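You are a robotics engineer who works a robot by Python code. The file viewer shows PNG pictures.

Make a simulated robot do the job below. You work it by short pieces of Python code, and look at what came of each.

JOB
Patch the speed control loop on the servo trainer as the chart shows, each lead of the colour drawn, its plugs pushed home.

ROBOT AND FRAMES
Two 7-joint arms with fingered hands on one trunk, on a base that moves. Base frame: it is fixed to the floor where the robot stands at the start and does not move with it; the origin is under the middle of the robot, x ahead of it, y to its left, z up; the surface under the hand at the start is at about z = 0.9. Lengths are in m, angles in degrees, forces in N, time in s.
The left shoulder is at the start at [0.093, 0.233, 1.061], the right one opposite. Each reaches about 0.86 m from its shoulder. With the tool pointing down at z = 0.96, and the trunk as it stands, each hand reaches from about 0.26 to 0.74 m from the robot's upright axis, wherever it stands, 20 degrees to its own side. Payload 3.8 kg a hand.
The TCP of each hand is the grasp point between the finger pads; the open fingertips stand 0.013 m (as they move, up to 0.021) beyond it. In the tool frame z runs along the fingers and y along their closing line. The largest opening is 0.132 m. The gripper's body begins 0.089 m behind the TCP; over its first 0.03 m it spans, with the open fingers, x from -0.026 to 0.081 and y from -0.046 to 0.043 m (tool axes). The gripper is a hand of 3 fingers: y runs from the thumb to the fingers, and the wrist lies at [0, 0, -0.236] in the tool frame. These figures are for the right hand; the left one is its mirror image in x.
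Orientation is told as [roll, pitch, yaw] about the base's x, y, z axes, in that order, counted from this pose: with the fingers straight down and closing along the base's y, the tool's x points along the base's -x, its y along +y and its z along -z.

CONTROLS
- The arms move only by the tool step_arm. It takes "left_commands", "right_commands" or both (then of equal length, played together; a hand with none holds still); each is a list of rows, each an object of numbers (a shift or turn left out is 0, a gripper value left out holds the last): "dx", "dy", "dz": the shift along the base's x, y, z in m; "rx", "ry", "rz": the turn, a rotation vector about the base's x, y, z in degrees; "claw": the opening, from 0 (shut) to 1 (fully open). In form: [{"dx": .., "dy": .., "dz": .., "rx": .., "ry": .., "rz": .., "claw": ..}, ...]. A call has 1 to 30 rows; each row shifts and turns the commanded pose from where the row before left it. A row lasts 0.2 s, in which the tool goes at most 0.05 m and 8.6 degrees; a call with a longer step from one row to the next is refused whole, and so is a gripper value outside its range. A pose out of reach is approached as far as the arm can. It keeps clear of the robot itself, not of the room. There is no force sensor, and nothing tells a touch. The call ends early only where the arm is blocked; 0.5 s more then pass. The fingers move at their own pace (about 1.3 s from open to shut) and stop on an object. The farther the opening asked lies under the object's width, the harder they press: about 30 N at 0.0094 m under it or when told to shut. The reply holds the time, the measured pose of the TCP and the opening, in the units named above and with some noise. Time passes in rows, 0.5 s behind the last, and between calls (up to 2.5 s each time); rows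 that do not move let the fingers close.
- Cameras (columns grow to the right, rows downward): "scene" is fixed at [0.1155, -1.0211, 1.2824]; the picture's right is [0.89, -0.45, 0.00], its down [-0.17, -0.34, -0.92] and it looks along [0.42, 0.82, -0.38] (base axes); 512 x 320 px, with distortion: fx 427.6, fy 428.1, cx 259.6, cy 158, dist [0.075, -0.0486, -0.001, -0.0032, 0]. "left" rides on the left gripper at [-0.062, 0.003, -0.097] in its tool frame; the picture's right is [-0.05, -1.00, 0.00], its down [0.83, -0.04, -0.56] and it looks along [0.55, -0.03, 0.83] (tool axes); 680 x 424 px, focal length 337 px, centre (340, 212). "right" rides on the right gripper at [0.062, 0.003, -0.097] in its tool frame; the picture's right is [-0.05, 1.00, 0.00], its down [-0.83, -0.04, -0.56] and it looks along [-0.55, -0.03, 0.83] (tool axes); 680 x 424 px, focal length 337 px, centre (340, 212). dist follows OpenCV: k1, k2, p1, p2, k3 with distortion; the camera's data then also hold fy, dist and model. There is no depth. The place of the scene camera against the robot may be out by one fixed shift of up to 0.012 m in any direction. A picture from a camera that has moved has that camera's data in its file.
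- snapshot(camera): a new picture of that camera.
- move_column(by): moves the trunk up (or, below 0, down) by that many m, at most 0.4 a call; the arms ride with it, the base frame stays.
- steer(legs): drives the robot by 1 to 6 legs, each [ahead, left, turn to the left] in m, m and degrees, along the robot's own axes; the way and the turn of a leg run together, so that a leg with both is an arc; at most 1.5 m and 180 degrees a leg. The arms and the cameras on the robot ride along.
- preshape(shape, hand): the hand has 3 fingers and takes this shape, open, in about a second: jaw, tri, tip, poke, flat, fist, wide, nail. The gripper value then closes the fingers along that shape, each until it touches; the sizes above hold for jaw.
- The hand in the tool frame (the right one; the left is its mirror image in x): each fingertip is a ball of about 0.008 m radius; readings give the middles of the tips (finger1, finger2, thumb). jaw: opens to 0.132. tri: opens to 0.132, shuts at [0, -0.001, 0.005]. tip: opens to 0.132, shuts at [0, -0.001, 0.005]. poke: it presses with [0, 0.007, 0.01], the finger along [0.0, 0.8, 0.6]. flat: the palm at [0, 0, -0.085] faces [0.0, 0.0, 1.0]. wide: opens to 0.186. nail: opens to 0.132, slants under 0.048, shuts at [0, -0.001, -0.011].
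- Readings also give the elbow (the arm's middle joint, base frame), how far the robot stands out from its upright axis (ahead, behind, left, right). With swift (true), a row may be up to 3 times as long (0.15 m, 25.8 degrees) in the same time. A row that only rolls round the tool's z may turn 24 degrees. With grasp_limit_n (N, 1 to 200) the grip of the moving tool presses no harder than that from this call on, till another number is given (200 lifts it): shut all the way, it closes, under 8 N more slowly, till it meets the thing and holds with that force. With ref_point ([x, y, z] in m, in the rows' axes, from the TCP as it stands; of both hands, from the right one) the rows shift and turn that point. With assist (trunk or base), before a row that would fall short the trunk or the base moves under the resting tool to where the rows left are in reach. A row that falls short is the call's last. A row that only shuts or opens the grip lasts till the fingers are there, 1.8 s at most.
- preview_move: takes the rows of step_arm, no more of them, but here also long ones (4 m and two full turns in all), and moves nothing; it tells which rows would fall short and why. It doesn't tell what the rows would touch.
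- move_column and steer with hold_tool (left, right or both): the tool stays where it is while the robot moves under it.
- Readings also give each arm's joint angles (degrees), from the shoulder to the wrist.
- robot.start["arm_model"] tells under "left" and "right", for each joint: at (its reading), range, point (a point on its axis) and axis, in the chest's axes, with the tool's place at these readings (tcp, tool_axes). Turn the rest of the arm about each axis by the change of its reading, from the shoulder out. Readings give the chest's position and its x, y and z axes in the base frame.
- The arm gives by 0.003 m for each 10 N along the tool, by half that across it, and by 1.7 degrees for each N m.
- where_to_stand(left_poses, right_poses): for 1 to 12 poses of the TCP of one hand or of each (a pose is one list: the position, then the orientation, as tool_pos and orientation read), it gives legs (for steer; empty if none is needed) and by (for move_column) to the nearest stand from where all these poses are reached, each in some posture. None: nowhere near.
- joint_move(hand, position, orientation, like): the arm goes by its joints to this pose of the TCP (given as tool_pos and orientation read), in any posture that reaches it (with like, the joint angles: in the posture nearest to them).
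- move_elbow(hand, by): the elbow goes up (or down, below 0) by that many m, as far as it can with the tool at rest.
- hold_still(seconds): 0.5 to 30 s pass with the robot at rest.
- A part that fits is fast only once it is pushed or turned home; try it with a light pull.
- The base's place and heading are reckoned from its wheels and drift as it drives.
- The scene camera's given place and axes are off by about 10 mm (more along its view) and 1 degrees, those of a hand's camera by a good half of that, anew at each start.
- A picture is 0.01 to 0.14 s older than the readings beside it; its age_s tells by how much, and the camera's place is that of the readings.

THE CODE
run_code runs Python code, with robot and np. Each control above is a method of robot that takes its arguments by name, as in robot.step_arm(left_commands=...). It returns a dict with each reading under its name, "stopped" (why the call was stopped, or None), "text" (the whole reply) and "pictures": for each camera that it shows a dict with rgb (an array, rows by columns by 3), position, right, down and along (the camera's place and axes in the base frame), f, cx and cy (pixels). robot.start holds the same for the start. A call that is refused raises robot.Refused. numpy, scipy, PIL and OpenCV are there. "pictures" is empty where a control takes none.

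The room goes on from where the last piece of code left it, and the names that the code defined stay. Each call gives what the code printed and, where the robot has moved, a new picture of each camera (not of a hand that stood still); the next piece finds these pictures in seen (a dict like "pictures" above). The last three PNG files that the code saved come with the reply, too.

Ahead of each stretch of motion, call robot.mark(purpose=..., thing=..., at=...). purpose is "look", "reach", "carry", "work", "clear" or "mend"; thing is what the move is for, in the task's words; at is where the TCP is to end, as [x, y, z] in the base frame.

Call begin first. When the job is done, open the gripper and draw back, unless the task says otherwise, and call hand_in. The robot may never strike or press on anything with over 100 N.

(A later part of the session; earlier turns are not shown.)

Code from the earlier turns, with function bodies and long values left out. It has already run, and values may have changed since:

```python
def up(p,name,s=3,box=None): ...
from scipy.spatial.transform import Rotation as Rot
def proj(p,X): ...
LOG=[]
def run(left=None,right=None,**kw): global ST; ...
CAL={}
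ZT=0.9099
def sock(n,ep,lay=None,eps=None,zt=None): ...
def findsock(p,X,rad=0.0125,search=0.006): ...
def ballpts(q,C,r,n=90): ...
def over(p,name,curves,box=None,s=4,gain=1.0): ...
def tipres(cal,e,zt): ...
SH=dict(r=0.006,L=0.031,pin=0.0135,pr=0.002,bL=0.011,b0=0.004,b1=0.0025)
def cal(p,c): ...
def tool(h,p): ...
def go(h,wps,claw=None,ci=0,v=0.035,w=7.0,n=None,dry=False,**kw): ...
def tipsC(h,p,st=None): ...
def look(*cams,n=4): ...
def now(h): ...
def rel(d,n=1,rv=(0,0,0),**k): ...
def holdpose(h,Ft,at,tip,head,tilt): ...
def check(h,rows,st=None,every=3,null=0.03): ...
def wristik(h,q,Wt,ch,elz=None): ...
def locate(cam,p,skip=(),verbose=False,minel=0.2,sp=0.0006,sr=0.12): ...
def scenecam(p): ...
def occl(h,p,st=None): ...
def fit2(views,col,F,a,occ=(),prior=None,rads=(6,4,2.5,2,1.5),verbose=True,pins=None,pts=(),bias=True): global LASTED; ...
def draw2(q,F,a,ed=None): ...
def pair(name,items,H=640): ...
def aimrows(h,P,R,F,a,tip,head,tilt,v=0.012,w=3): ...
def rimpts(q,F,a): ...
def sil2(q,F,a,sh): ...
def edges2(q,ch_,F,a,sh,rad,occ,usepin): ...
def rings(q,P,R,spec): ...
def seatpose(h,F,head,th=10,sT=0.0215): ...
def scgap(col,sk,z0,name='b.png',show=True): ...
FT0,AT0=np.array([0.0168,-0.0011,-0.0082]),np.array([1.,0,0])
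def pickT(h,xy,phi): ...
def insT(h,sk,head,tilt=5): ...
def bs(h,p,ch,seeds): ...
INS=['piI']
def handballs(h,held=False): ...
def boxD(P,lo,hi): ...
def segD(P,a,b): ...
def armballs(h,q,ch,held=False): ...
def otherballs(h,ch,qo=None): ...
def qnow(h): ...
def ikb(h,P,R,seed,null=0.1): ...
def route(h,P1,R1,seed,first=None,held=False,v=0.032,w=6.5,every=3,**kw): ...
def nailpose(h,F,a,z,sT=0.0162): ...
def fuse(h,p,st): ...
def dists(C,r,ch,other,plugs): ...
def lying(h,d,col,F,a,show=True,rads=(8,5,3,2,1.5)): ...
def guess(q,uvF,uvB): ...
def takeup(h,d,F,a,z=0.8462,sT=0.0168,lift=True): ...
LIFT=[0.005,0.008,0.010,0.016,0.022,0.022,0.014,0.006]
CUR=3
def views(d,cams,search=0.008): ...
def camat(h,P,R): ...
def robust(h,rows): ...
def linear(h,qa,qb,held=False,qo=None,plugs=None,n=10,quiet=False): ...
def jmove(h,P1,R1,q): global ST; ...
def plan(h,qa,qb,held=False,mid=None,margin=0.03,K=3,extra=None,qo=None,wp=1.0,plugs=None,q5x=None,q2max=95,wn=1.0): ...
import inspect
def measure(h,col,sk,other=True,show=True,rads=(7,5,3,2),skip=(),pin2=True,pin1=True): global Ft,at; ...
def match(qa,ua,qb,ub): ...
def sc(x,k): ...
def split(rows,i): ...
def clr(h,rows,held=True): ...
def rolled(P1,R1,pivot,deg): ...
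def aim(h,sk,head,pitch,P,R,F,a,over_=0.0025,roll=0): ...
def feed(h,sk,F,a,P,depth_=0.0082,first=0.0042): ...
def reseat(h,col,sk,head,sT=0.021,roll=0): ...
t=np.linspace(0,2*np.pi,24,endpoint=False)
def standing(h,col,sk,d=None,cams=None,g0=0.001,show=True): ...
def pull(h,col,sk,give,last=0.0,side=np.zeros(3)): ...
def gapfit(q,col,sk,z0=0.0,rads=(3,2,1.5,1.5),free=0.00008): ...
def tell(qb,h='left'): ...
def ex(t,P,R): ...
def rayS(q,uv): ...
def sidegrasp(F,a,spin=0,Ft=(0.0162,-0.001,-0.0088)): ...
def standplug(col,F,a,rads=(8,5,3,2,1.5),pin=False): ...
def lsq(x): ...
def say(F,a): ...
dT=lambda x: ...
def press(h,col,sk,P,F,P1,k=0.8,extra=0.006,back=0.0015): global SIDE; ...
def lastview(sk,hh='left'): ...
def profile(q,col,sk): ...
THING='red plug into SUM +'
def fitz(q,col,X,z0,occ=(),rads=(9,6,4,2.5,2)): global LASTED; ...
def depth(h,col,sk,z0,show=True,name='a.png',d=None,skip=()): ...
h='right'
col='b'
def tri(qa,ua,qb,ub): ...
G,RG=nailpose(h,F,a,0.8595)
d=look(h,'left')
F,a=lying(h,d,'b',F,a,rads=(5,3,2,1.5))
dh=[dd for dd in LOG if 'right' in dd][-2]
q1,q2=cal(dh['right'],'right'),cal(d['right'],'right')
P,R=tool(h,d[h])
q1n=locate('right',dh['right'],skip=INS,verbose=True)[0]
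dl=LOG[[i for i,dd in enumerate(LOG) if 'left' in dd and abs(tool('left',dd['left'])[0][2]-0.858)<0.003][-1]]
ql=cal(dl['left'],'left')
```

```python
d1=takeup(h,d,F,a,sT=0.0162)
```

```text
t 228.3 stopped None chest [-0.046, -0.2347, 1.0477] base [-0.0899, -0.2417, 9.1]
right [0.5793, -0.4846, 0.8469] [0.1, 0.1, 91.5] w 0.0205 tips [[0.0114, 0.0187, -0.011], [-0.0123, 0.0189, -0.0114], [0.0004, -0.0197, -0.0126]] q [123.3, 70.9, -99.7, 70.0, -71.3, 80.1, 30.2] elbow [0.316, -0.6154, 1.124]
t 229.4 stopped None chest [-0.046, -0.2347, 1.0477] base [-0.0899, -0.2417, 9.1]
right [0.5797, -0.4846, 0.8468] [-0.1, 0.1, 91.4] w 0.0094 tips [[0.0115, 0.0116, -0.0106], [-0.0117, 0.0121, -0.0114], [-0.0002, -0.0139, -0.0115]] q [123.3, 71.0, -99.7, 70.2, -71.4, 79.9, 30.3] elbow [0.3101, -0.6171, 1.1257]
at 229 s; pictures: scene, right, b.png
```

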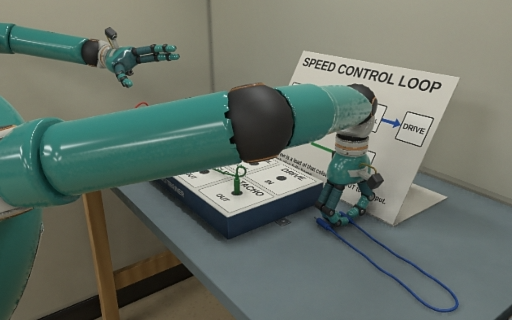

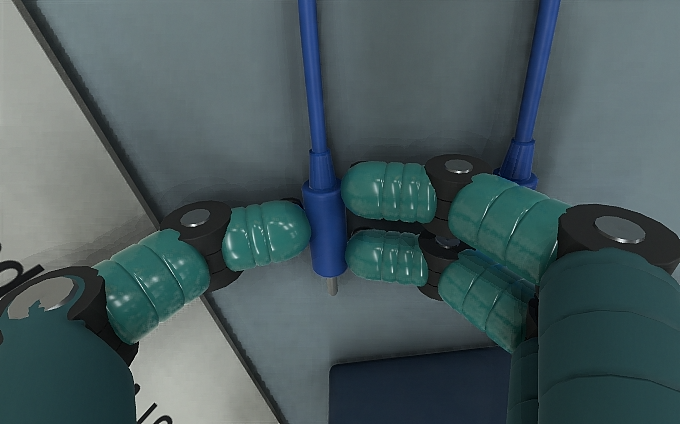

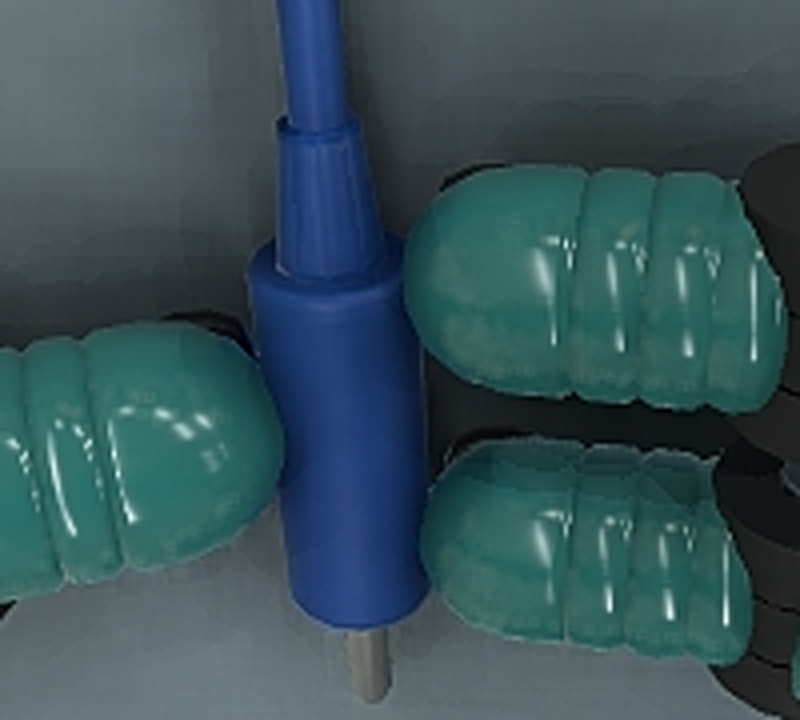

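```python
sk='piO';head=86
Ft,at=(FT0-[0.0004,0,0])*[-1,1,1],-AT0
Hh,RH=holdpose(h,Ft,at,sock(sk,CUR)+[0,0,0.018],head,6)
robot.mark(purpose='carry',thing='blue plug to PI CONTROL OUT',at=Hh.tolist())
run(right=[{'dz':z} for z in LIFT])
d=look(h);up(d[h],'b.png',4,(240,120,440,300))
rows=route(h,Hh,RH,[120,71,-115,86,34,57,143],held=True,v=0.024,w=7,every=30,margin=0.035,extra=lambda t,P,R:[max(0,0.948+0.035*np.sin(np.pi*t)-P[2])/0.01,max(0,P[1]+0.315)/0.005])
robust(h,rows);clr(h,rows)
```

```text
t 231.5 stopped None chest [-0.0458, -0.2355, 1.0516] base [-0.0899, -0.2417, 9.1]
right [0.5779, -0.4848, 0.9492] [-0.1, 0.1, 91.4] w 0.0081 tips [[0.0122, 0.0113, -0.0106], [-0.012, 0.0112, -0.011], [-0.0002, -0.0139, -0.0115]] q [132.1, 70.9, -97.5, 64.9, -69.9, 92.0, 28.2] elbow [0.3081, -0.6079, 1.1623]
  clearance cm {'wall': 80.7, 'table': 9.0, 'trainer': 4.0, 'chart': 5.6, 'trunk': 28.8, 'plugs': 4.1, 'other': 30.5} end [ 112   75 -101   87   22   53  154] cost 4
1 [132  71 -97  65 -69  92  30] tcp [ 0.49 -0.56  0.95] el [ 0.2  -0.64  1.16] wr [ 0.49 -0.57  1.19] e0.000 m23 [0.96, 0.23, 0.29]
31 [112  75 -99  87  21  53 155] tcp [ 0.45 -0.31  0.95] el [ 0.19 -0.68  1.09] wr [ 0.43 -0.55  0.97] e0.000 m17 [0.97, 0.11, 0.3]
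31 rows; every row is in reach
   variant ends [ 112   75 -100   87   21   53  154] elbow [ 0.19 -0.68  1.09]
   variant ends [ 112   75 -100   87   21   53  154] elbow [ 0.19 -0.68  1.09]
   variant ends [ 116   74 -106   87   26   54  151] elbow [ 0.19 -0.67  1.1 ]
   variant ends [106  75 -91  87  16  52 159] elbow [ 0.19 -0.68  1.08]
[132  71 -97  65 -69  92  30] [ 0.49 -0.56  0.95] el [ 0.2  -0.64  1.16] {'wall': 96.4, 'table': 10.1, 'trainer': 7.5, 'chart': 4.7, 'trunk': 28.3, 'plugs': 12.9, 'other': 44.8}
[131  72 -96  65 -66  91  33] [ 0.49 -0.55  0.95] el [ 0.2  -0.65  1.16] {'wall': 96.6, 'table': 10.2, 'trainer': 7.4, 'chart': 4.9, 'trunk': 28.5, 'plugs': 12.3, 'other': 45.0}
[130  73 -95  65 -62  90  36] [ 0.49 -0.54  0.96] el [ 0.19 -0.65  1.16] {'wall': 96.9, 'table': 10.5, 'trainer': 7.3, 'chart': 5.3, 'trunk': 28.7, 'plugs': 11.6, 'other': 45.3}
[130  74 -94  65 -58  89  40] [ 0.48 -0.53  0.96] el [ 0.19 -0.66  1.16] {'wall': 97.2, 'table': 10.9, 'trainer': 7.4, 'chart': 5.7, 'trunk': 28.9, 'plugs': 11.2, 'other': 44.6}
[129  76 -93  65 -54  88  44] [ 0.48 -0.52  0.97] el [ 0.19 -0.66  1.16] {'wall': 96.5, 'table': 11.2, 'trainer': 7.6, 'chart': 6.1, 'trunk': 29.0, 'plugs': 10.9, 'other': 43.7}
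[128  76 -92  66 -50  86  49] [ 0.48 -0.51  0.97] el [ 0.18 -0.67  1.15] {'wall': 95.6, 'table': 11.5, 'trainer': 7.7, 'chart': 6.5, 'trunk': 29.2, 'plugs': 10.7, 'other': 42.9}
[127  77 -91  66 -46  85  53] [ 0.48 -0.5   0.97] el [ 0.18 -0.67  1.15] {'wall': 94.8, 'table': 11.7, 'trainer': 7.6, 'chart': 6.9, 'trunk': 29.3, 'plugs': 10.3, 'other': 42.1}
[126  78 -90  66 -42  84  57] [ 0.48 -0.5   0.98] el [ 0.18 -0.68  1.15] {'wall': 94.0, 'table': 11.9, 'trainer': 7.4, 'chart': 7.2, 'trunk': 29.4, 'plugs': 10.0, 'other': 41.4}
[125  78 -90  67 -38  83  61] [ 0.47 -0.49  0.98] el [ 0.18 -0.68  1.14] {'wall': 93.3, 'table': 11.9, 'trainer': 7.2, 'chart': 7.5, 'trunk': 29.5, 'plugs': 9.9, 'other': 40.9}
[123  79 -90  67 -35  81  65] [ 0.47 -0.48  0.98] el [ 0.18 -0.68  1.14] {'wall': 92.6, 'table': 11.7, 'trainer': 7.0, 'chart': 7.9, 'trunk': 29.6, 'plugs': 9.9, 'other': 40.4}
[122  79 -90  67 -31  80  70] [ 0.47 -0.47  0.98] el [ 0.18 -0.68  1.14] {'wall': 92.0, 'table': 11.2, 'trainer': 6.8, 'chart': 8.2, 'trunk': 29.7, 'plugs': 10.0, 'other': 39.8}
[121  79 -90  68 -27  79  74] [ 0.47 -0.46  0.98] el [ 0.17 -0.68  1.13] {'wall': 91.4, 'table': 10.6, 'trainer': 6.7, 'chart': 8.5, 'trunk': 29.7, 'plugs': 9.7, 'other': 39.3}
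[120  79 -90  68 -24  77  78] [ 0.47 -0.45  0.98] el [ 0.18 -0.68  1.13] {'wall': 90.9, 'table': 10.1, 'trainer': 5.9, 'chart': 8.8, 'trunk': 29.7, 'plugs': 9.5, 'other': 38.8}
[119  79 -90  69 -20  76  83] [ 0.47 -0.44  0.98] el [ 0.18 -0.69  1.12] {'wall': 90.4, 'table': 9.7, 'trainer': 5.1, 'chart': 9.1, 'trunk': 29.7, 'plugs': 9.5, 'other': 38.3}
[118  79 -90  69 -17  75  87] [ 0.47 -0.43  0.98] el [ 0.18 -0.69  1.12] {'wall': 89.7, 'table': 9.3, 'trainer': 4.5, 'chart': 9.5, 'trunk': 29.7, 'plugs': 9.6, 'other': 37.8}
[117  78 -90  70 -14  73  92] [ 0.47 -0.42  0.99] el [ 0.18 -0.68  1.12] {'wall': 89.0, 'table': 9.1, 'trainer': 4.2, 'chart': 9.7, 'trunk': 29.7, 'plugs': 9.8, 'other': 37.2}
[116  78 -90  70 -11  72  96] [ 0.48 -0.41  0.99] el [ 0.18 -0.68  1.12] {'wall': 88.1, 'table': 9.0, 'trainer': 4.1, 'chart': 9.5, 'trunk': 29.7, 'plugs': 9.4, 'other': 36.7}
[116  77 -91  70  -7  71 101] [ 0.48 -0.41  0.99] el [ 0.18 -0.68  1.11] {'wall': 87.3, 'table': 9.1, 'trainer': 4.1, 'chart': 9.3, 'trunk': 29.6, 'plugs': 9.2, 'other': 36.0}
[115  77 -91  71  -4  69 105] [ 0.48 -0.4   0.99] el [ 0.18 -0.68  1.11] {'wall': 86.4, 'table': 9.1, 'trainer': 4.2, 'chart': 9.1, 'trunk': 29.6, 'plugs': 8.3, 'other': 35.1}
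[115  76 -91  72  -2  68 110] [ 0.48 -0.39  0.99] el [ 0.19 -0.68  1.11] {'wall': 85.6, 'table': 9.2, 'trainer': 4.3, 'chart': 9.0, 'trunk': 29.5, 'plugs': 7.5, 'other': 34.4}
[114  76 -92  72   1  67 115] [ 0.48 -0.38  0.99] el [ 0.19 -0.68  1.11] {'wall': 84.8, 'table': 9.4, 'trainer': 4.4, 'chart': 9.0, 'trunk': 29.5, 'plugs': 6.8, 'other': 33.6}
[114  75 -92  73   4  65 119] [ 0.48 -0.37  0.99] el [ 0.19 -0.68  1.1 ] {'wall': 84.0, 'table': 9.5, 'trainer': 4.5, 'chart': 8.4, 'trunk': 29.4, 'plugs': 6.2, 'other': 32.9}
[114  75 -93  74   6  64 124] [ 0.48 -0.36  0.99] el [ 0.19 -0.68  1.1 ] {'wall': 83.2, 'table': 9.6, 'trainer': 4.6, 'chart': 7.8, 'trunk': 29.4, 'plugs': 5.6, 'other': 32.3}
[113  75 -94  76   9  62 129] [ 0.48 -0.35  0.99] el [ 0.19 -0.68  1.1 ] {'wall': 82.5, 'table': 9.6, 'trainer': 4.7, 'chart': 7.3, 'trunk': 29.3, 'plugs': 5.2, 'other': 31.7}
[113  74 -94  77  11  61 133] [ 0.48 -0.35  0.99] el [ 0.19 -0.67  1.1 ] {'wall': 81.8, 'table': 9.6, 'trainer': 4.7, 'chart': 6.9, 'trunk': 29.3, 'plugs': 4.9, 'other': 31.2}
[113  74 -95  79  13  59 137] [ 0.47 -0.34  0.98] el [ 0.19 -0.67  1.1 ] {'wall': 81.2, 'table': 9.6, 'trainer': 4.6, 'chart': 6.6, 'trunk': 29.3, 'plugs': 4.5, 'other': 30.8}
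[112  74 -96  81  15  58 142] [ 0.47 -0.33  0.97] el [ 0.19 -0.68  1.09] {'wall': 80.6, 'table': 9.4, 'trainer': 4.5, 'chart': 6.4, 'trunk': 29.3, 'plugs': 4.1, 'other': 30.4}
[112  74 -97  83  17  56 146] [ 0.46 -0.33  0.97] el [ 0.19 -0.68  1.09] {'wall': 80.0, 'table': 8.6, 'trainer': 3.7, 'chart': 6.4, 'trunk': 29.4, 'plugs': 3.7, 'other': 30.1}
[112  75 -98  85  19  55 150] [ 0.46 -0.32  0.96] el [ 0.19 -0.68  1.09] {'wall': 79.5, 'table': 7.8, 'trainer': 2.8, 'chart': 6.5, 'trunk': 29.4, 'plugs': 3.2, 'other': 29.9}
[112  75 -99  87  21  53 153] [ 0.45 -0.32  0.95] el [ 0.19 -0.68  1.09] {'wall': 79.1, 'table': 7.1, 'trainer': 2.2, 'chart': 6.6, 'trunk': 29.4, 'plugs': 2.4, 'other': 29.4}
[ 112   75 -100   87   21   53  154] [ 0.45 -0.31  0.95] el [ 0.19 -0.68  1.09] {'wall': 78.9, 'table': 6.8, 'trainer': 1.9, 'chart': 6.7, 'trunk': 29.4, 'plugs': 2.0, 'other': 29.2}
at 232 s; pictures: scene, right, b.png
```

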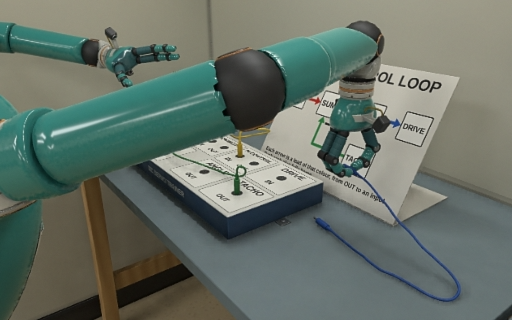

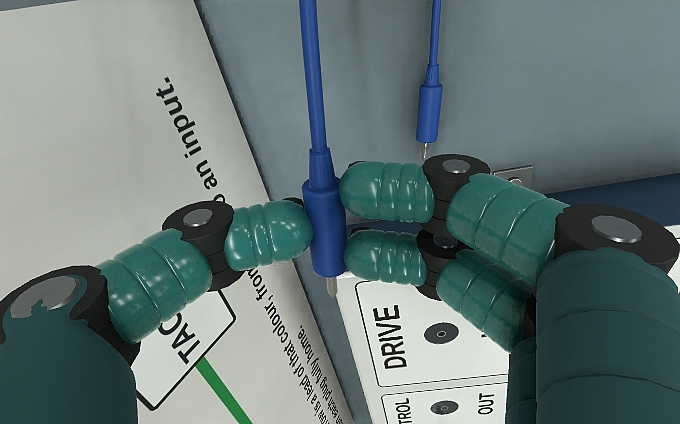

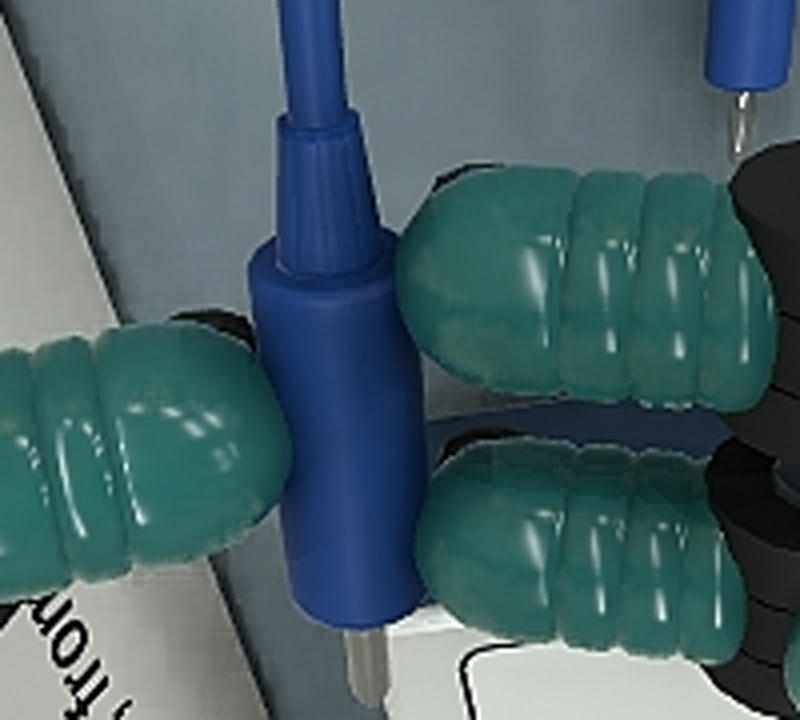

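```python
def merge(a_,b_):
    rv=(Rot.from_rotvec([b_[k] for k in('rx','ry','rz')],degrees=True)*Rot.from_rotvec([a_[k] for k in('rx','ry','rz')],degrees=True)).as_rotvec(degrees=True)
    return rel(np.array([a_[k]+b_[k] for k in('dx','dy','dz')]),1,rv)[0]
r30=[merge(rows[0],rows[1])]+rows[2:];print(max(np.linalg.norm([x['rx'],x['ry'],x['rz']]) for x in r30))
run(right=r30)
d,P,R,F,a=measure(h,col,sk);up(d['left'],'c.png',5,(270,70,490,250));up(d[h],'b.png',2)
```

```text
7.487475899460748
t 238.0 stopped None chest [-0.0459, -0.2359, 1.0498] base [-0.0899, -0.2417, 9.1]
right [0.4975, -0.2431, 0.9477] [3.6, 84.1, -81.1] w 0.008 tips [[0.0122, 0.0113, -0.0106], [-0.012, 0.0112, -0.011], [-0.0002, -0.0139, -0.0115]] q [111.4, 74.8, -99.2, 87.5, 21.2, 52.7, 154.1] elbow [0.2979, -0.6476, 1.0892]
   right ['piO'] nudge [ 0.8 -2.2  0.4] [ 0.12  0.06 -0.02] rms px 0.06
F [ 0.4993 -0.2521  0.9335] a [ 0.045  -0.1255 -0.9911] n [42, 46] cost 27.7 sd [0.08 0.15 0.14 0.16 0.11] bias [-0.24 -0.87]
tip-hole mm [ 1.8  0.6 19.1] axis at panel [ 2.7 -1.8] gap 33.0 lean [ 2.6 -7.2] | in hand [-17.1  -0.3  -8.4] [-0.999  0.026 -0.027]
at 238 s; pictures: scene, right, a.png, c.png, b.png
```

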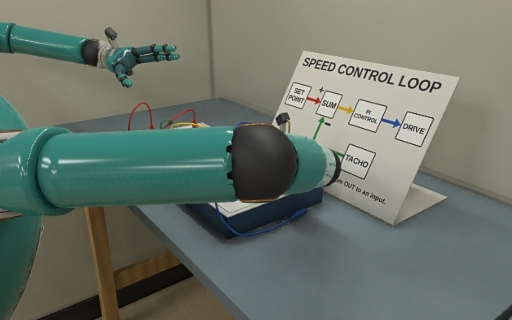

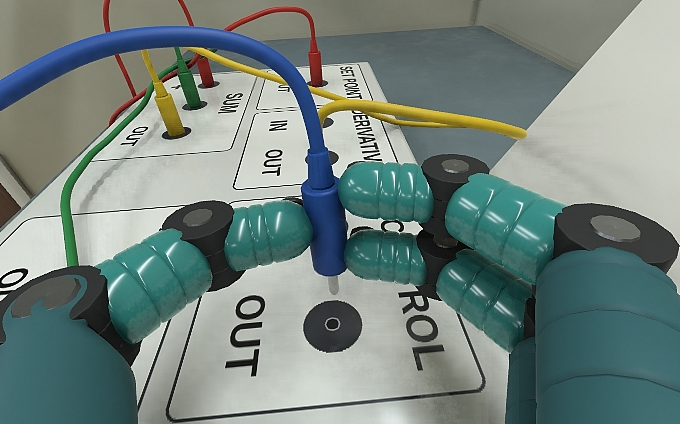

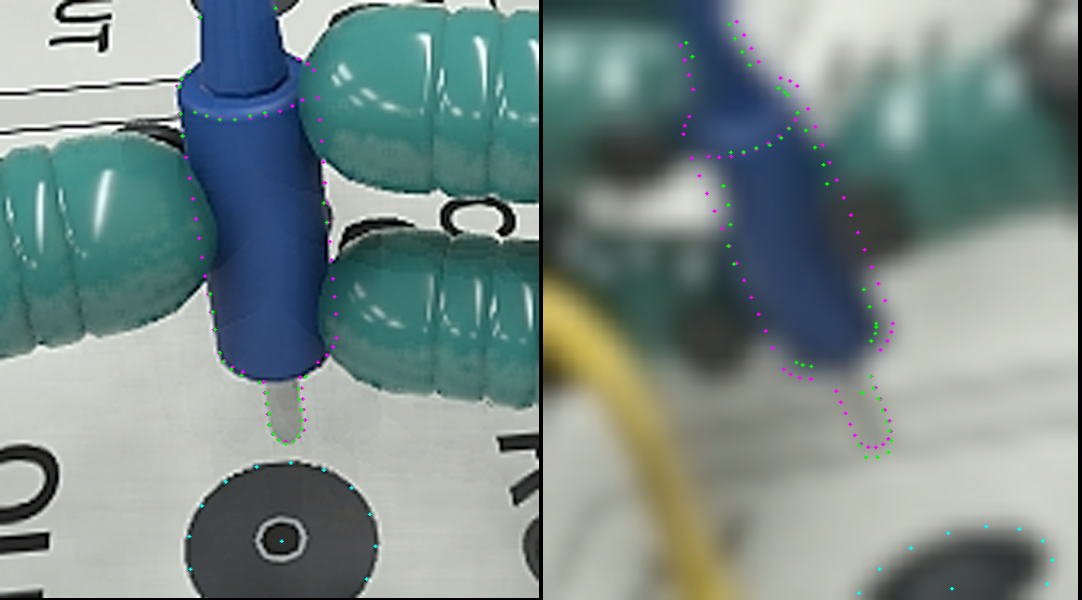

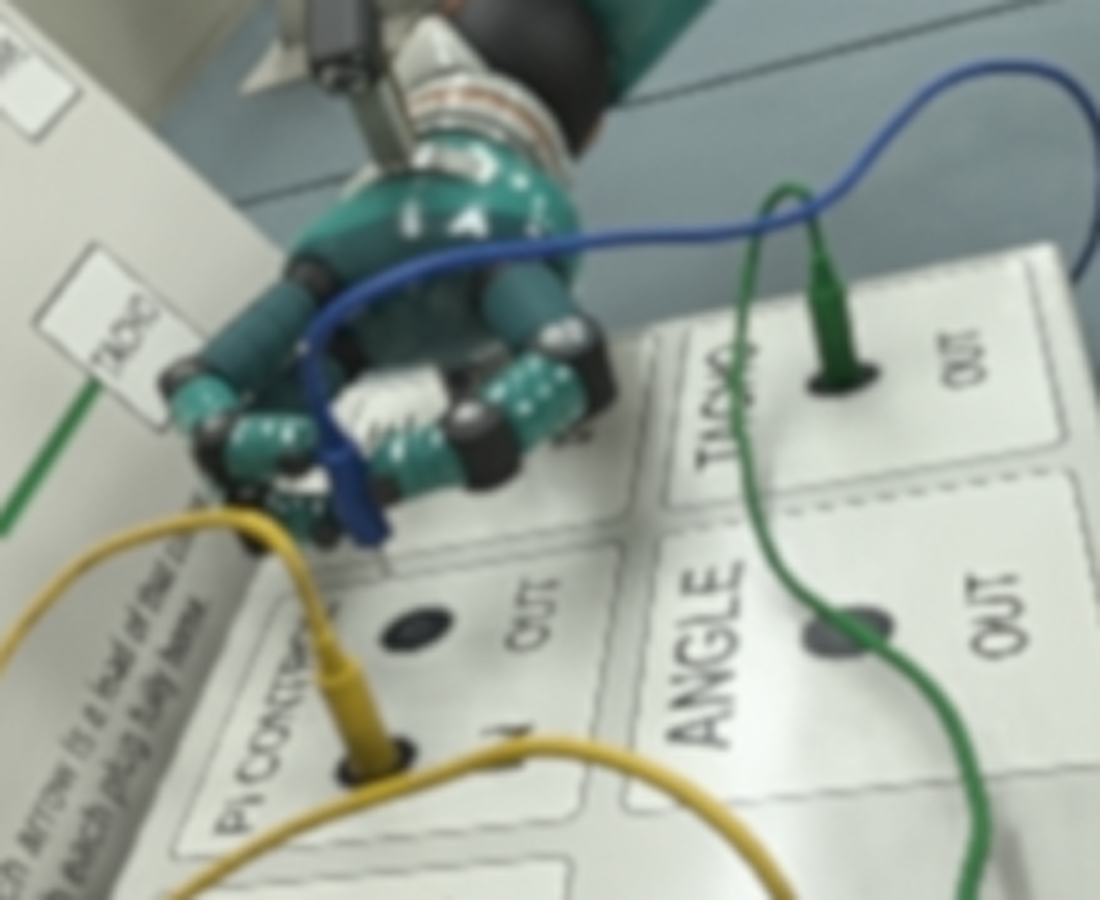

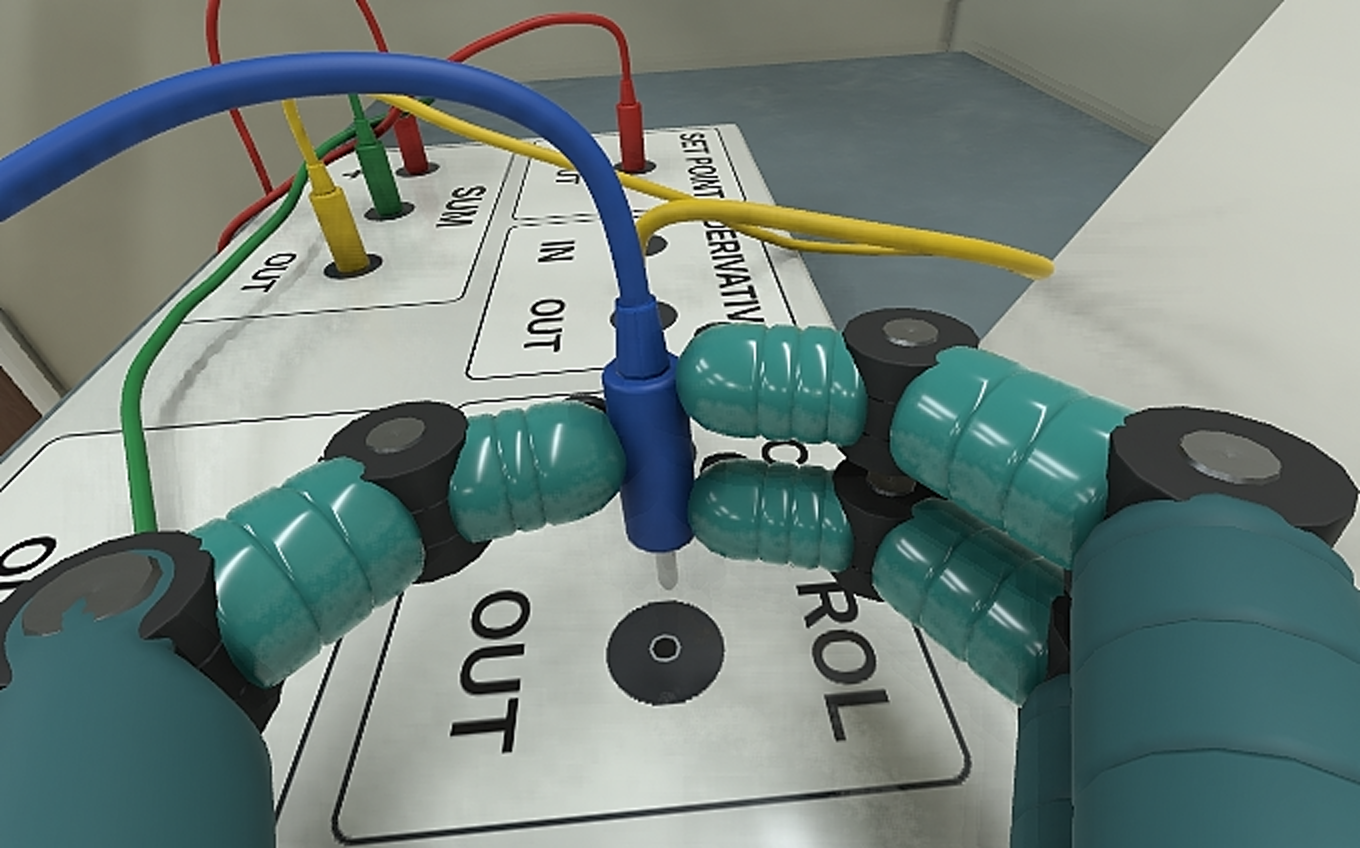

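```python
run(right=aim(h,sk,head,4.9,P,R,F,a))
d,P,R,F,a=measure(h,col,sk,pin2=False,rads=(5,3,2))
```

```text
t 239.2 stopped None chest [-0.0459, -0.2358, 1.0498] base [-0.09, -0.2417, 9.1]
right [0.4984, -0.2429, 0.9318] [-19.8, 84.8, -104.3] w 0.008 tips [[0.0122, 0.0113, -0.0106], [-0.012, 0.0112, -0.011], [-0.0002, -0.0139, -0.0115]] q [108.8, 73.7, -98.9, 86.4, 22.5, 53.8, 153.2] elbow [0.3029, -0.6441, 1.0731]
   right ['piO'] nudge [-0.7 -0.7  0.1] [ 0.06 -0.05  0.01] rms px 0.04
F [ 0.4982 -0.2549  0.9172] a [ 0.0036 -0.1245 -0.9922] n [41, 30] cost 22.7 sd [0.08 0.23 0.18 0.19 0.15] bias [-1.05 -0.47]
tip-hole mm [ 0.2 -2.2  2.8] axis at panel [ 0.2 -2.6] gap 16.7 lean [ 0.2 -7.1] | in hand [-15.8  -0.4 -10.9] [-0.999  0.022 -0.039]
at 239 s; pictures: scene, right, a.png
```

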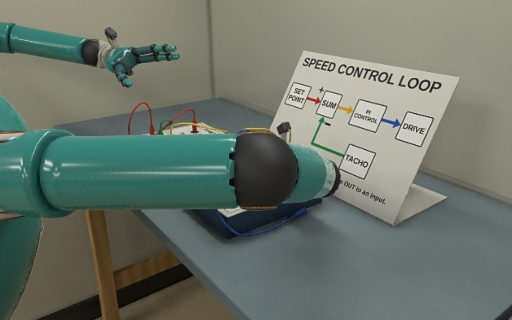

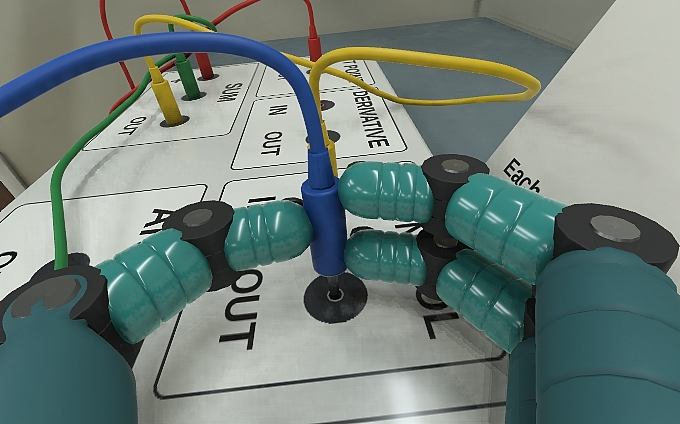

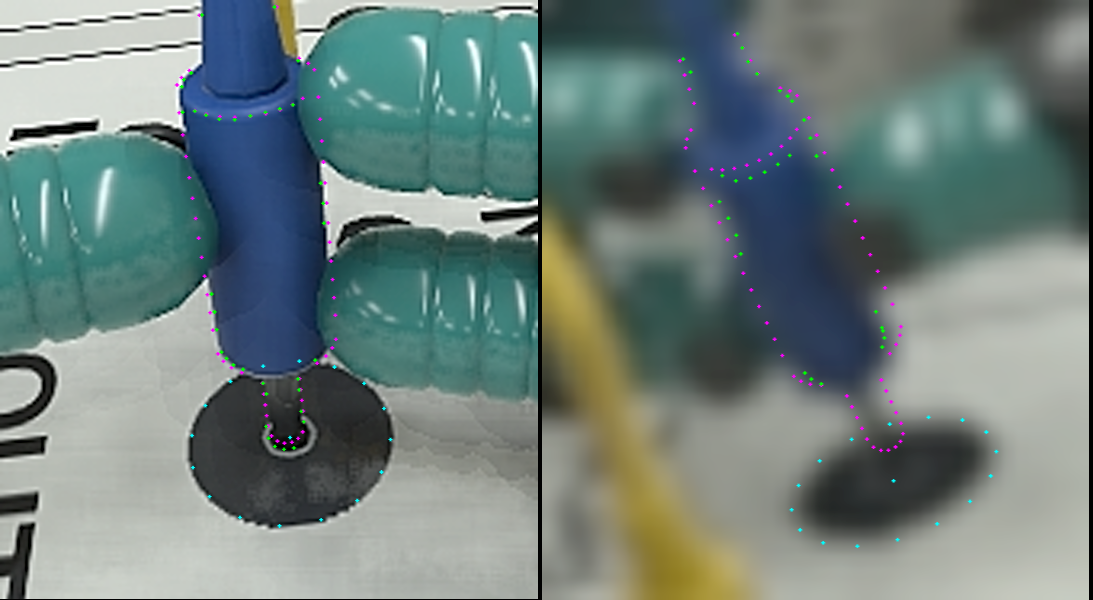

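```python
dA,dB=[dd for dd in LOG if 'right' in dd and 'left' in dd][-2:]
dC=look('right','left',n=16)
for nm,dd in(('high',dA),('low',dB),('low2',dC)):
    q=cal(dd['right'],'right');Pq,Rq=tool('right',dd['right']);X=sock(sk,CUR)
    Fx,ax=fit2([q],'b',Pq+Rq@[-0.0165,-0.0004,-0.0095],Rq@at,occl('right',dd['right'],dd['st']),rads=(4,2,1.5,1.5),pins=[nm=='high'],verbose=False)
    r=findsock(q,X,0.0109,0.005);print(nm,'in hand by size',(Rq.T@(Fx-Pq)*1000).round(1),(Rq.T@ax).round(3),'ring r',r[1:],'TCP',Pq.round(4))
    ql,o=locate('left',dd['left'],skip=INS,verbose=True)
for dd in LOG[-40:]:
    if 'right' in dd and 0.84<tool('right',dd['right'])[0][2]<0.85 or 'right' in dd and abs(tool('right',dd['right'])[0][2]-0.9492)<0.002 and tool('right',dd['right'])[0][1]<-0.4:
        q=cal(dd['right'],'right');Pq,Rq=tool('right',dd['right'])
        Fx,ax=fit2([q],'b',Pq+Rq@[-0.0165,-0.0004,-0.0095],Rq@[-1,0,0],occl('right',dd['right'],dd['st']),rads=(4,2,1.5,1.5),pins=[True],verbose=False);print('z %.3f'%Pq[2],(Rq.T@(Fx-Pq)*1000).round(1),(Rq.T@ax).round(3))
up(dC['left'],'c.png',20,(322,150,372,206))
```

```text
high in hand by size [-18.   -0.6  -7.8] [-0.999  0.023 -0.046] ring r (np.float64(11.031879939312613), 60, array([ 0.4974, -0.2575,  0.9005])) TCP [ 0.4978 -0.2439  0.9481]
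   left ['dI', 'dO', 'ang'] nudge [-0.4 -0.2  0.1] [ 0.04 -0.1   0.03] rms px 0.03
low in hand by size [-16.4  -0.3 -10.1] [-0.999  0.025 -0.042] ring r (np.float64(11.051498144304638), 47, array([ 0.499 , -0.2556,  0.9005])) TCP [ 0.4987 -0.2432  0.9314]
   left ['dI', 'dO', 'ang'] nudge [-0.4 -0.2  0.1] [ 0.03 -0.1   0.03] rms px 0.03
low2 in hand by size [-16.5  -0.3 -10. ] [-0.999  0.025 -0.041] ring r (np.float64(11.05113589196717), 47, array([ 0.499 , -0.2556,  0.9005])) TCP [ 0.4987 -0.2432  0.9314]
   left ['dI', 'dO', 'ang'] nudge [-0.4 -0.2  0.1] [ 0.04 -0.1   0.02] rms px 0.02
z 0.847 [-15.   -0.5 -11.9] [-1.    -0.004  0.03 ]
z 0.949 [-18.3  -0.9  -7.9] [-0.997  0.005 -0.071]
at 239 s; pictures: c.png
```

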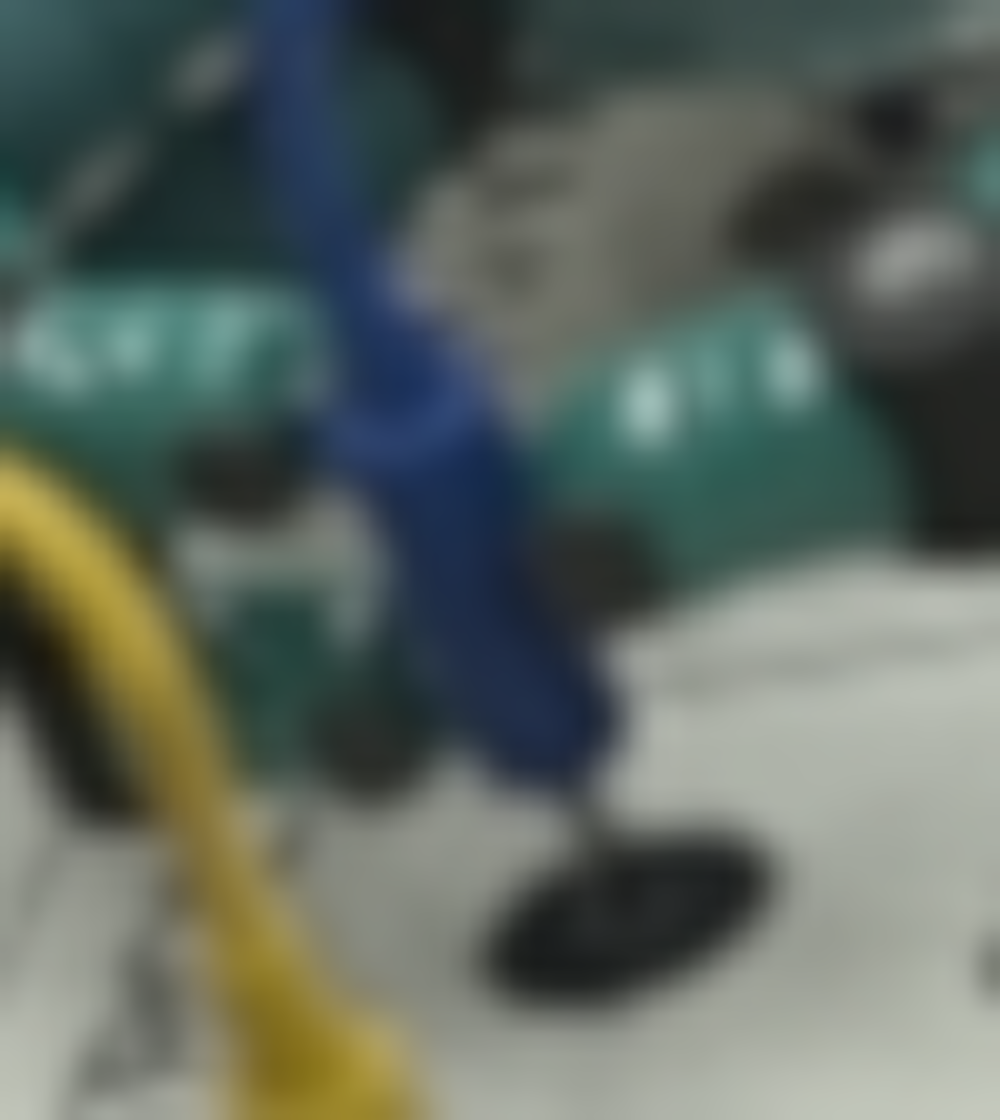

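```python
q=locate('right',dC['right'],skip=INS)[0];ql=locate('left',dC['left'],skip=INS)[0];X=sock(sk,CUR)
cands=[]
for s_ in(0,0.0014,0.0028):
    r=F-q['position'];r/=np.linalg.norm(r);Fc=F+r*s_;cands.append(Fc);print(s_,'tip-hole',((Fc+a*0.014-X)*1000).round(1))
print('socket in left',proj(ql,X),findsock(ql,X,0.0109,0.005))
g=dC['left']['rgb'].astype(float).mean(2);yy,xx=np.mgrid[189:203,343:363];w=np.clip(np.median(g[200:204,355:365])-g[yy,xx],0,None);w[(w<0.25*w.max())|((yy<192)&(xx<353))]=0;print('blob',(w*xx).sum()/w.sum(),(w*yy).sum()/w.sum())
ring=X+0.0109*np.c_[np.cos(t),np.sin(t),0*t]
pair('a.png',[(ql,X+[0,0,.024],draw2(ql,Fc,a)+[(proj(ql,ring),(0,255,255))],25) for Fc in cands],520)
```

```text
0 tip-hole [ 0.2 -2.2  2.8]
0.0014 tip-hole [ 0.  -1.3  1.8]
0.0028 tip-hole [-0.2 -0.3  0.8]
socket in left [352.8691 195.5694] (array([352.8142, 195.3726]), np.float64(9.999540659288503), 39, array([ 0.4983, -0.2549,  0.9005]))
blob 352.25101765617705 195.59192932488122
at 239 s; pictures: a.png
```

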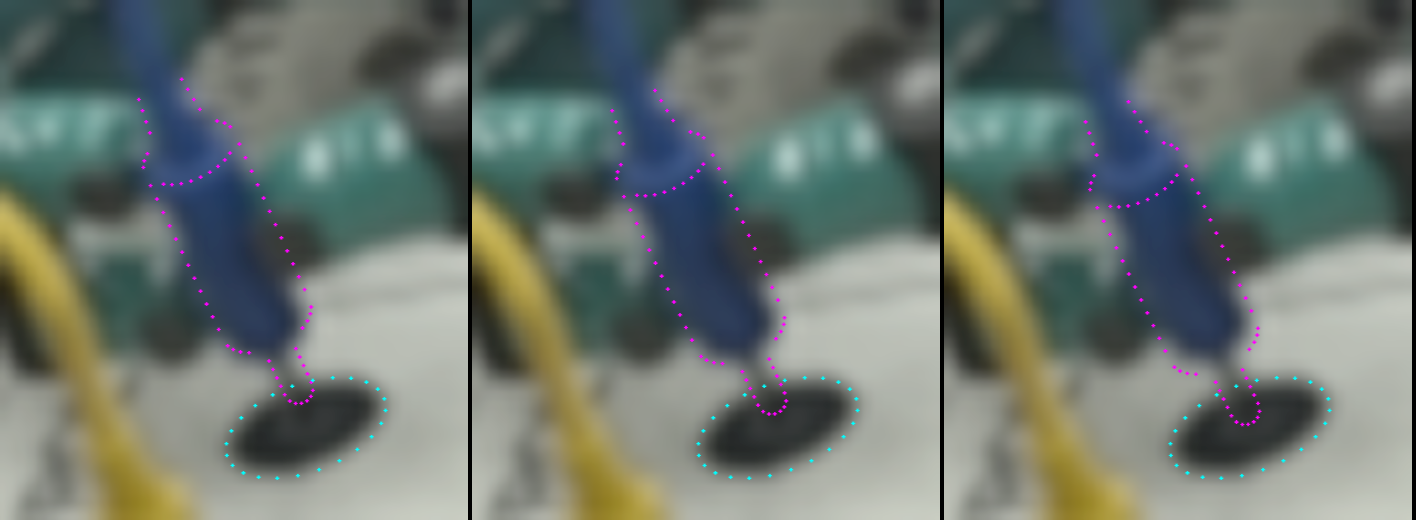

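```python
Fm=F+r*0.0007
def feed(h,sk,F,a,P,depth_=0.0082,first=0.0042):
    X=sock(sk,CUR);cross=F+a*(F[2]-ZT)/-a[2];e=X-cross;e[2]=0;L=F[2]-SH['pin']-ZT
    lean=np.degrees(np.arccos(-a[2]));ah=np.r_[a[:2],0];ah/=np.linalg.norm(ah);back=np.clip((lean-3.5)*0.00085,0,0.0045)
    robot.mark(purpose='work',thing=THING,at=(P+[0,0,-L-depth_]).tolist());print('lean %.1f back %.1f'%(lean,back*1000),(e*1000).round(1))
    d0=0.0012 if np.linalg.norm(e)<0.0012 else 0.0003
    run(**{h:rel(e+a*d0,1,claw=0.0)+rel(a*0.0006)+rel(a*(L+first-d0-0.0006),3)+rel(ah*back+[0,0,first-depth_],3)},grasp_limit_n=15)
THING='blue plug into PI CONTROL OUT'
feed(h,sk,Fm,a,P)
d,P,R,F,a=measure(h,col,sk,pin2=False,pin1=False,rads=(6,4,3,2))
```

```text
lean 7.2 back 3.1 [-0.1  2.   0. ]
t 241.2 stopped None chest [-0.0463, -0.2358, 1.0498] base [-0.09, -0.2417, 9.1]
right [0.4986, -0.2439, 0.9249] [-17.8, 84.9, -102.4] w 0.006 tips [[0.0119, 0.0097, -0.0114], [-0.0115, 0.0103, -0.0109], [0.0002, -0.0133, -0.0121]] q [107.8, 73.2, -98.7, 85.7, 22.5, 54.3, 152.4] elbow [0.3051, -0.6398, 1.0726]
   right ['piO', 'ang'] nudge [ 0.3 -1.2 -0.4] [ 0.06 -0.04 -0.03] rms px 0.05
F [ 0.4987 -0.2555  0.912 ] a [ 0.0112 -0.0988 -0.995 ] n [24, 23] cost 14.1 sd [0.15 0.3  0.22 0.24 0.18] bias [-0.69 -0.66]
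tip-hole mm [ 0.8 -2.4 -2.4] axis at panel [ 0.8 -2.1] gap 11.5 lean [ 0.6 -5.7] | in hand [-15.4  -0.1 -10.1] [-0.999  0.029 -0.015]
at 241 s; pictures: scene, right, a.png
```

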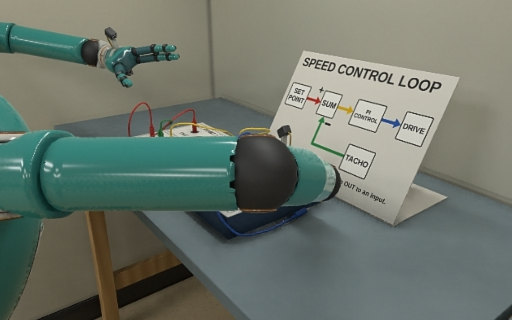

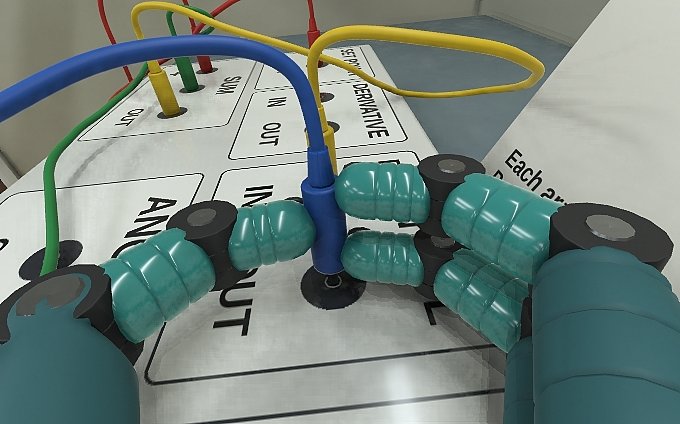

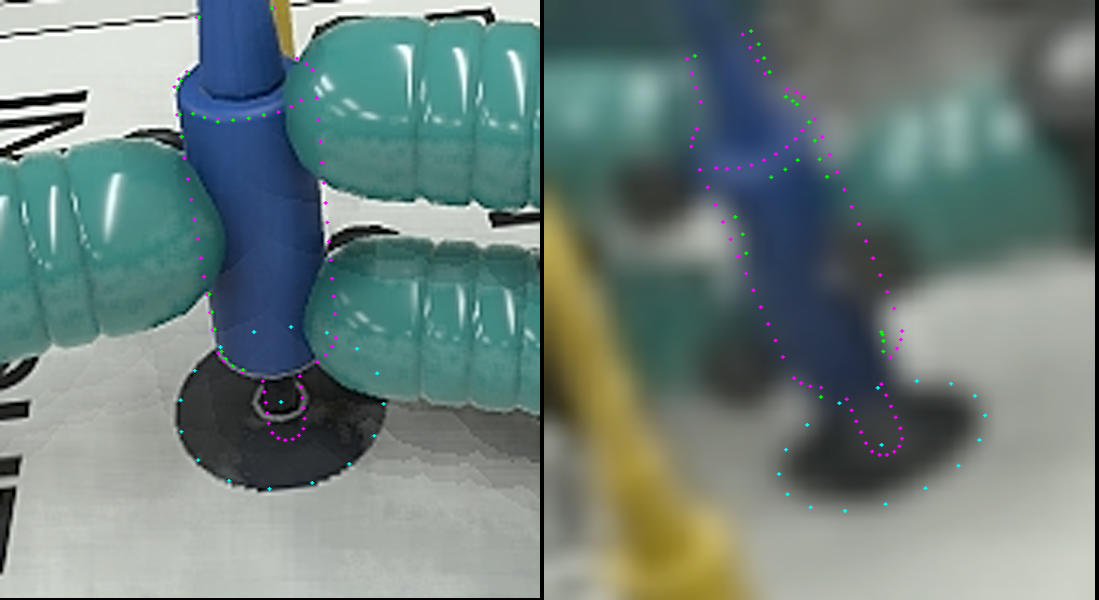

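```python
ah=np.r_[a[:2],0];ah/=np.linalg.norm(ah)
run(right=rel(ah*0.0022+[0,0,-0.0005],2))
F,a=standing(h,col,sk,g0=0.008)
```

```text
t 241.8 stopped None chest [-0.0461, -0.2358, 1.0498] base [-0.0899, -0.2417, 9.1]
right [0.4971, -0.2473, 0.9234] [-18.6, 84.8, -103.2] w 0.0055 tips [[0.0119, 0.0097, -0.0114], [-0.0115, 0.0103, -0.0109], [0.0002, -0.0133, -0.0121]] q [107.7, 73.3, -98.7, 85.6, 22.5, 54.6, 152.3] elbow [0.3045, -0.6431, 1.0715]
F [ 0.4985 -0.2549  0.9094] a [ 0.0057 -0.0507 -0.9987] n [23, 30] cost 16.8 sd [0.2  0.35 0.21 0.31 0.23] bias [-0.31 -0.17]
gap 8.9 lean [ 0.3 -2.9] foot off [ 0.4 -0.4]
at 242 s; pictures: scene, a.png
```

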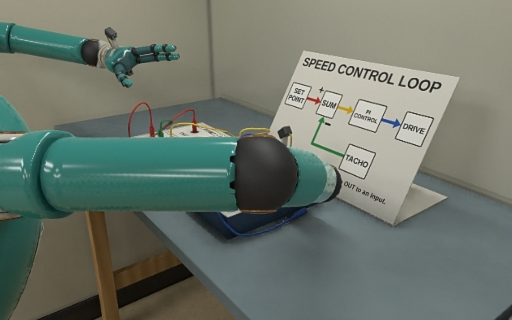

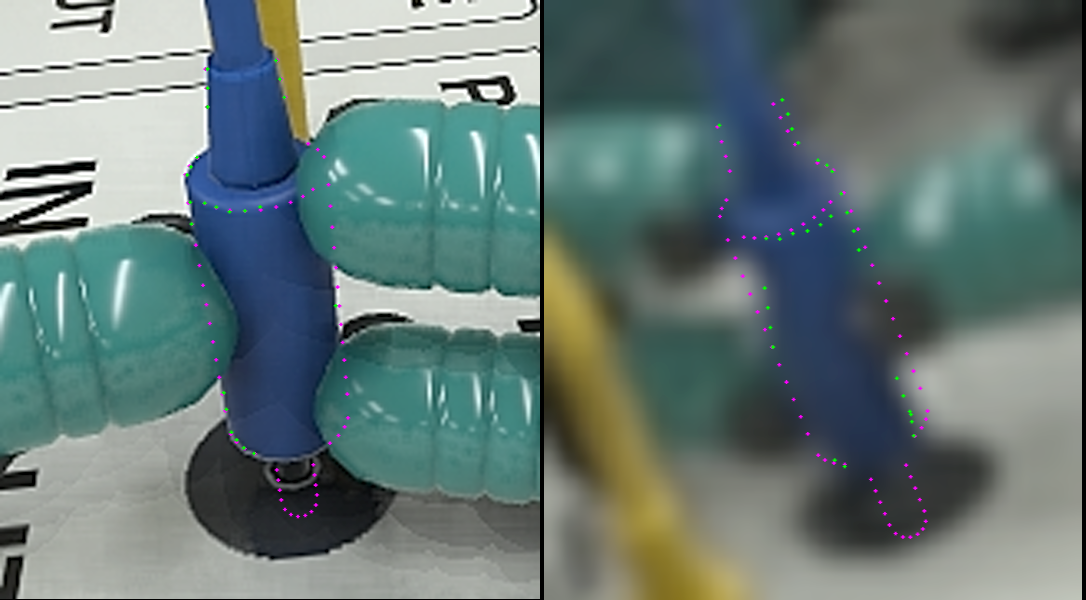

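```python
d,P,R,F,P1=reseat(h,col,sk,head,sT=0.0215,roll=2)
```

```text
t 243.2 stopped None chest [-0.0459, -0.2359, 1.0498] base [-0.0899, -0.2417, 9.1]
right [0.4987, -0.2481, 0.9223] [-19.4, 84.7, -104.0] w 0.0182 tips [[0.0122, 0.0173, -0.0106], [-0.0118, 0.0172, -0.0114], [-0.0002, -0.0175, -0.0121]] q [107.5, 73.3, -98.7, 85.5, 22.4, 54.6, 152.3] elbow [0.3045, -0.6431, 1.0715]
gap 9.3 mm [-0.37 -2.19] n 46 in hand [-14.1  -1.1  -6. ] sockets ['piO', 'ang']
t 244.4 stopped None chest [-0.0449, -0.2356, 1.049] base [-0.0899, -0.2417, 9.1]
right [0.4971, -0.2443, 0.9279] [12.2, 79.9, -72.6] w 0.0181 tips [[0.0122, 0.0173, -0.0106], [-0.0118, 0.0172, -0.0114], [-0.0002, -0.0175, -0.0121]] q [114.0, 74.8, -103.1, 88.3, 19.7, 50.7, 152.6] elbow [0.3053, -0.6445, 1.0938]
gap 8.7 mm [-0.94 -1.82] n 45 in hand [-21.9  -1.6  -7.7] sockets ['piO', 'ang']
to go [ 0.  -0.4 -0.7]
at 244 s; pictures: scene, right, a.png
```

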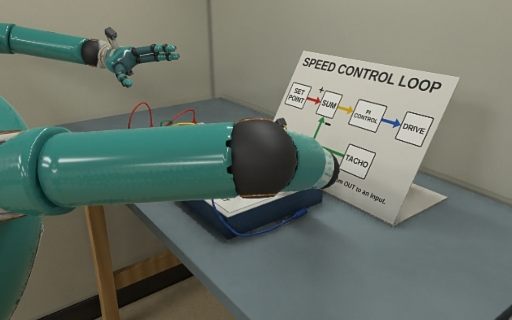

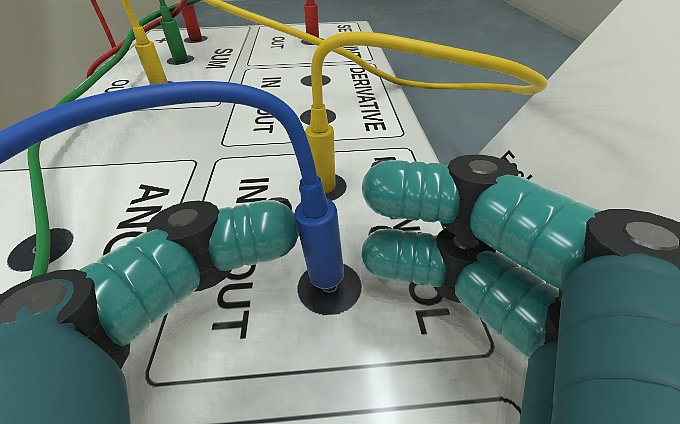

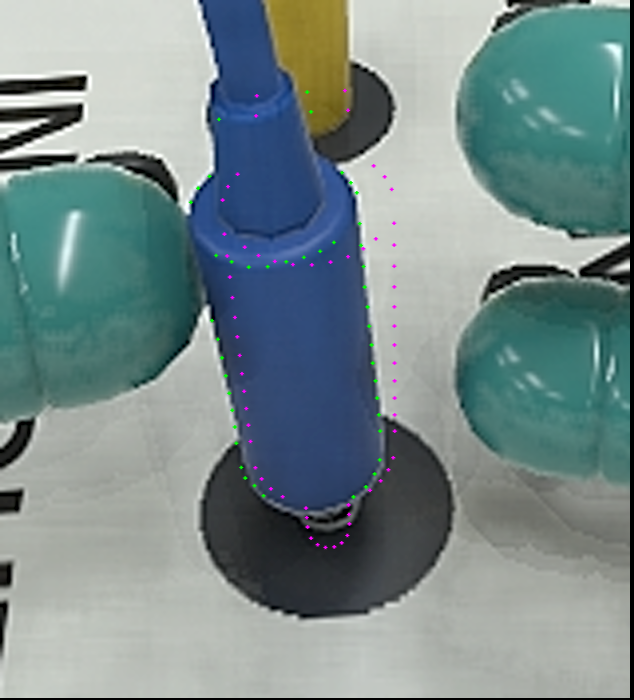

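```python
d,P,R,F,give=press(h,col,sk,P,F-[0,0,0.0008],P1,extra=0.0065)
F_,a=standing(h,col,sk)
```

```text
t 245.9 stopped None chest [-0.0449, -0.2357, 1.049] base [-0.0899, -0.2417, 9.1]
right [0.4975, -0.2444, 0.9274] [11.9, 79.8, -72.9] w 0.0068 tips [[0.0126, 0.0098, -0.012], [-0.012, 0.0111, -0.0107], [0.0001, -0.0121, -0.0122]] q [114.0, 74.7, -103.1, 88.3, 19.7, 50.7, 152.6] elbow [0.3015, -0.6412, 1.0936]
t 247.7 stopped None chest [-0.0468, -0.2348, 1.0485] base [-0.0899, -0.2416, 9.1]
right [0.4956, -0.2432, 0.9218] [14.9, 80.1, -70.0] w 0.0066 tips [[0.0126, 0.0098, -0.012], [-0.0121, 0.0108, -0.0118], [-0.0009, -0.0112, -0.0128]] q [113.0, 74.4, -102.7, 87.9, 19.9, 50.9, 151.4] elbow [0.3061, -0.6422, 1.0869]
gap 3.5 mm [0.2  0.88] n 23 in hand [-22.1  -1.   -8.4] sockets ['dI', 'piO', 'ang']
give 12.2 mm
F [ 0.4986 -0.2549  0.9056] a [-0.0263  0.0309 -0.9992] n [23, 22] cost 12.0 sd [0.15 0.3  0.29 0.23 0.22] bias [-0.08 -0.09]
gap 5.1 lean [-1.5  1.8] foot off [ 0.5 -0.4]
at 248 s; pictures: scene, right, a.png
```

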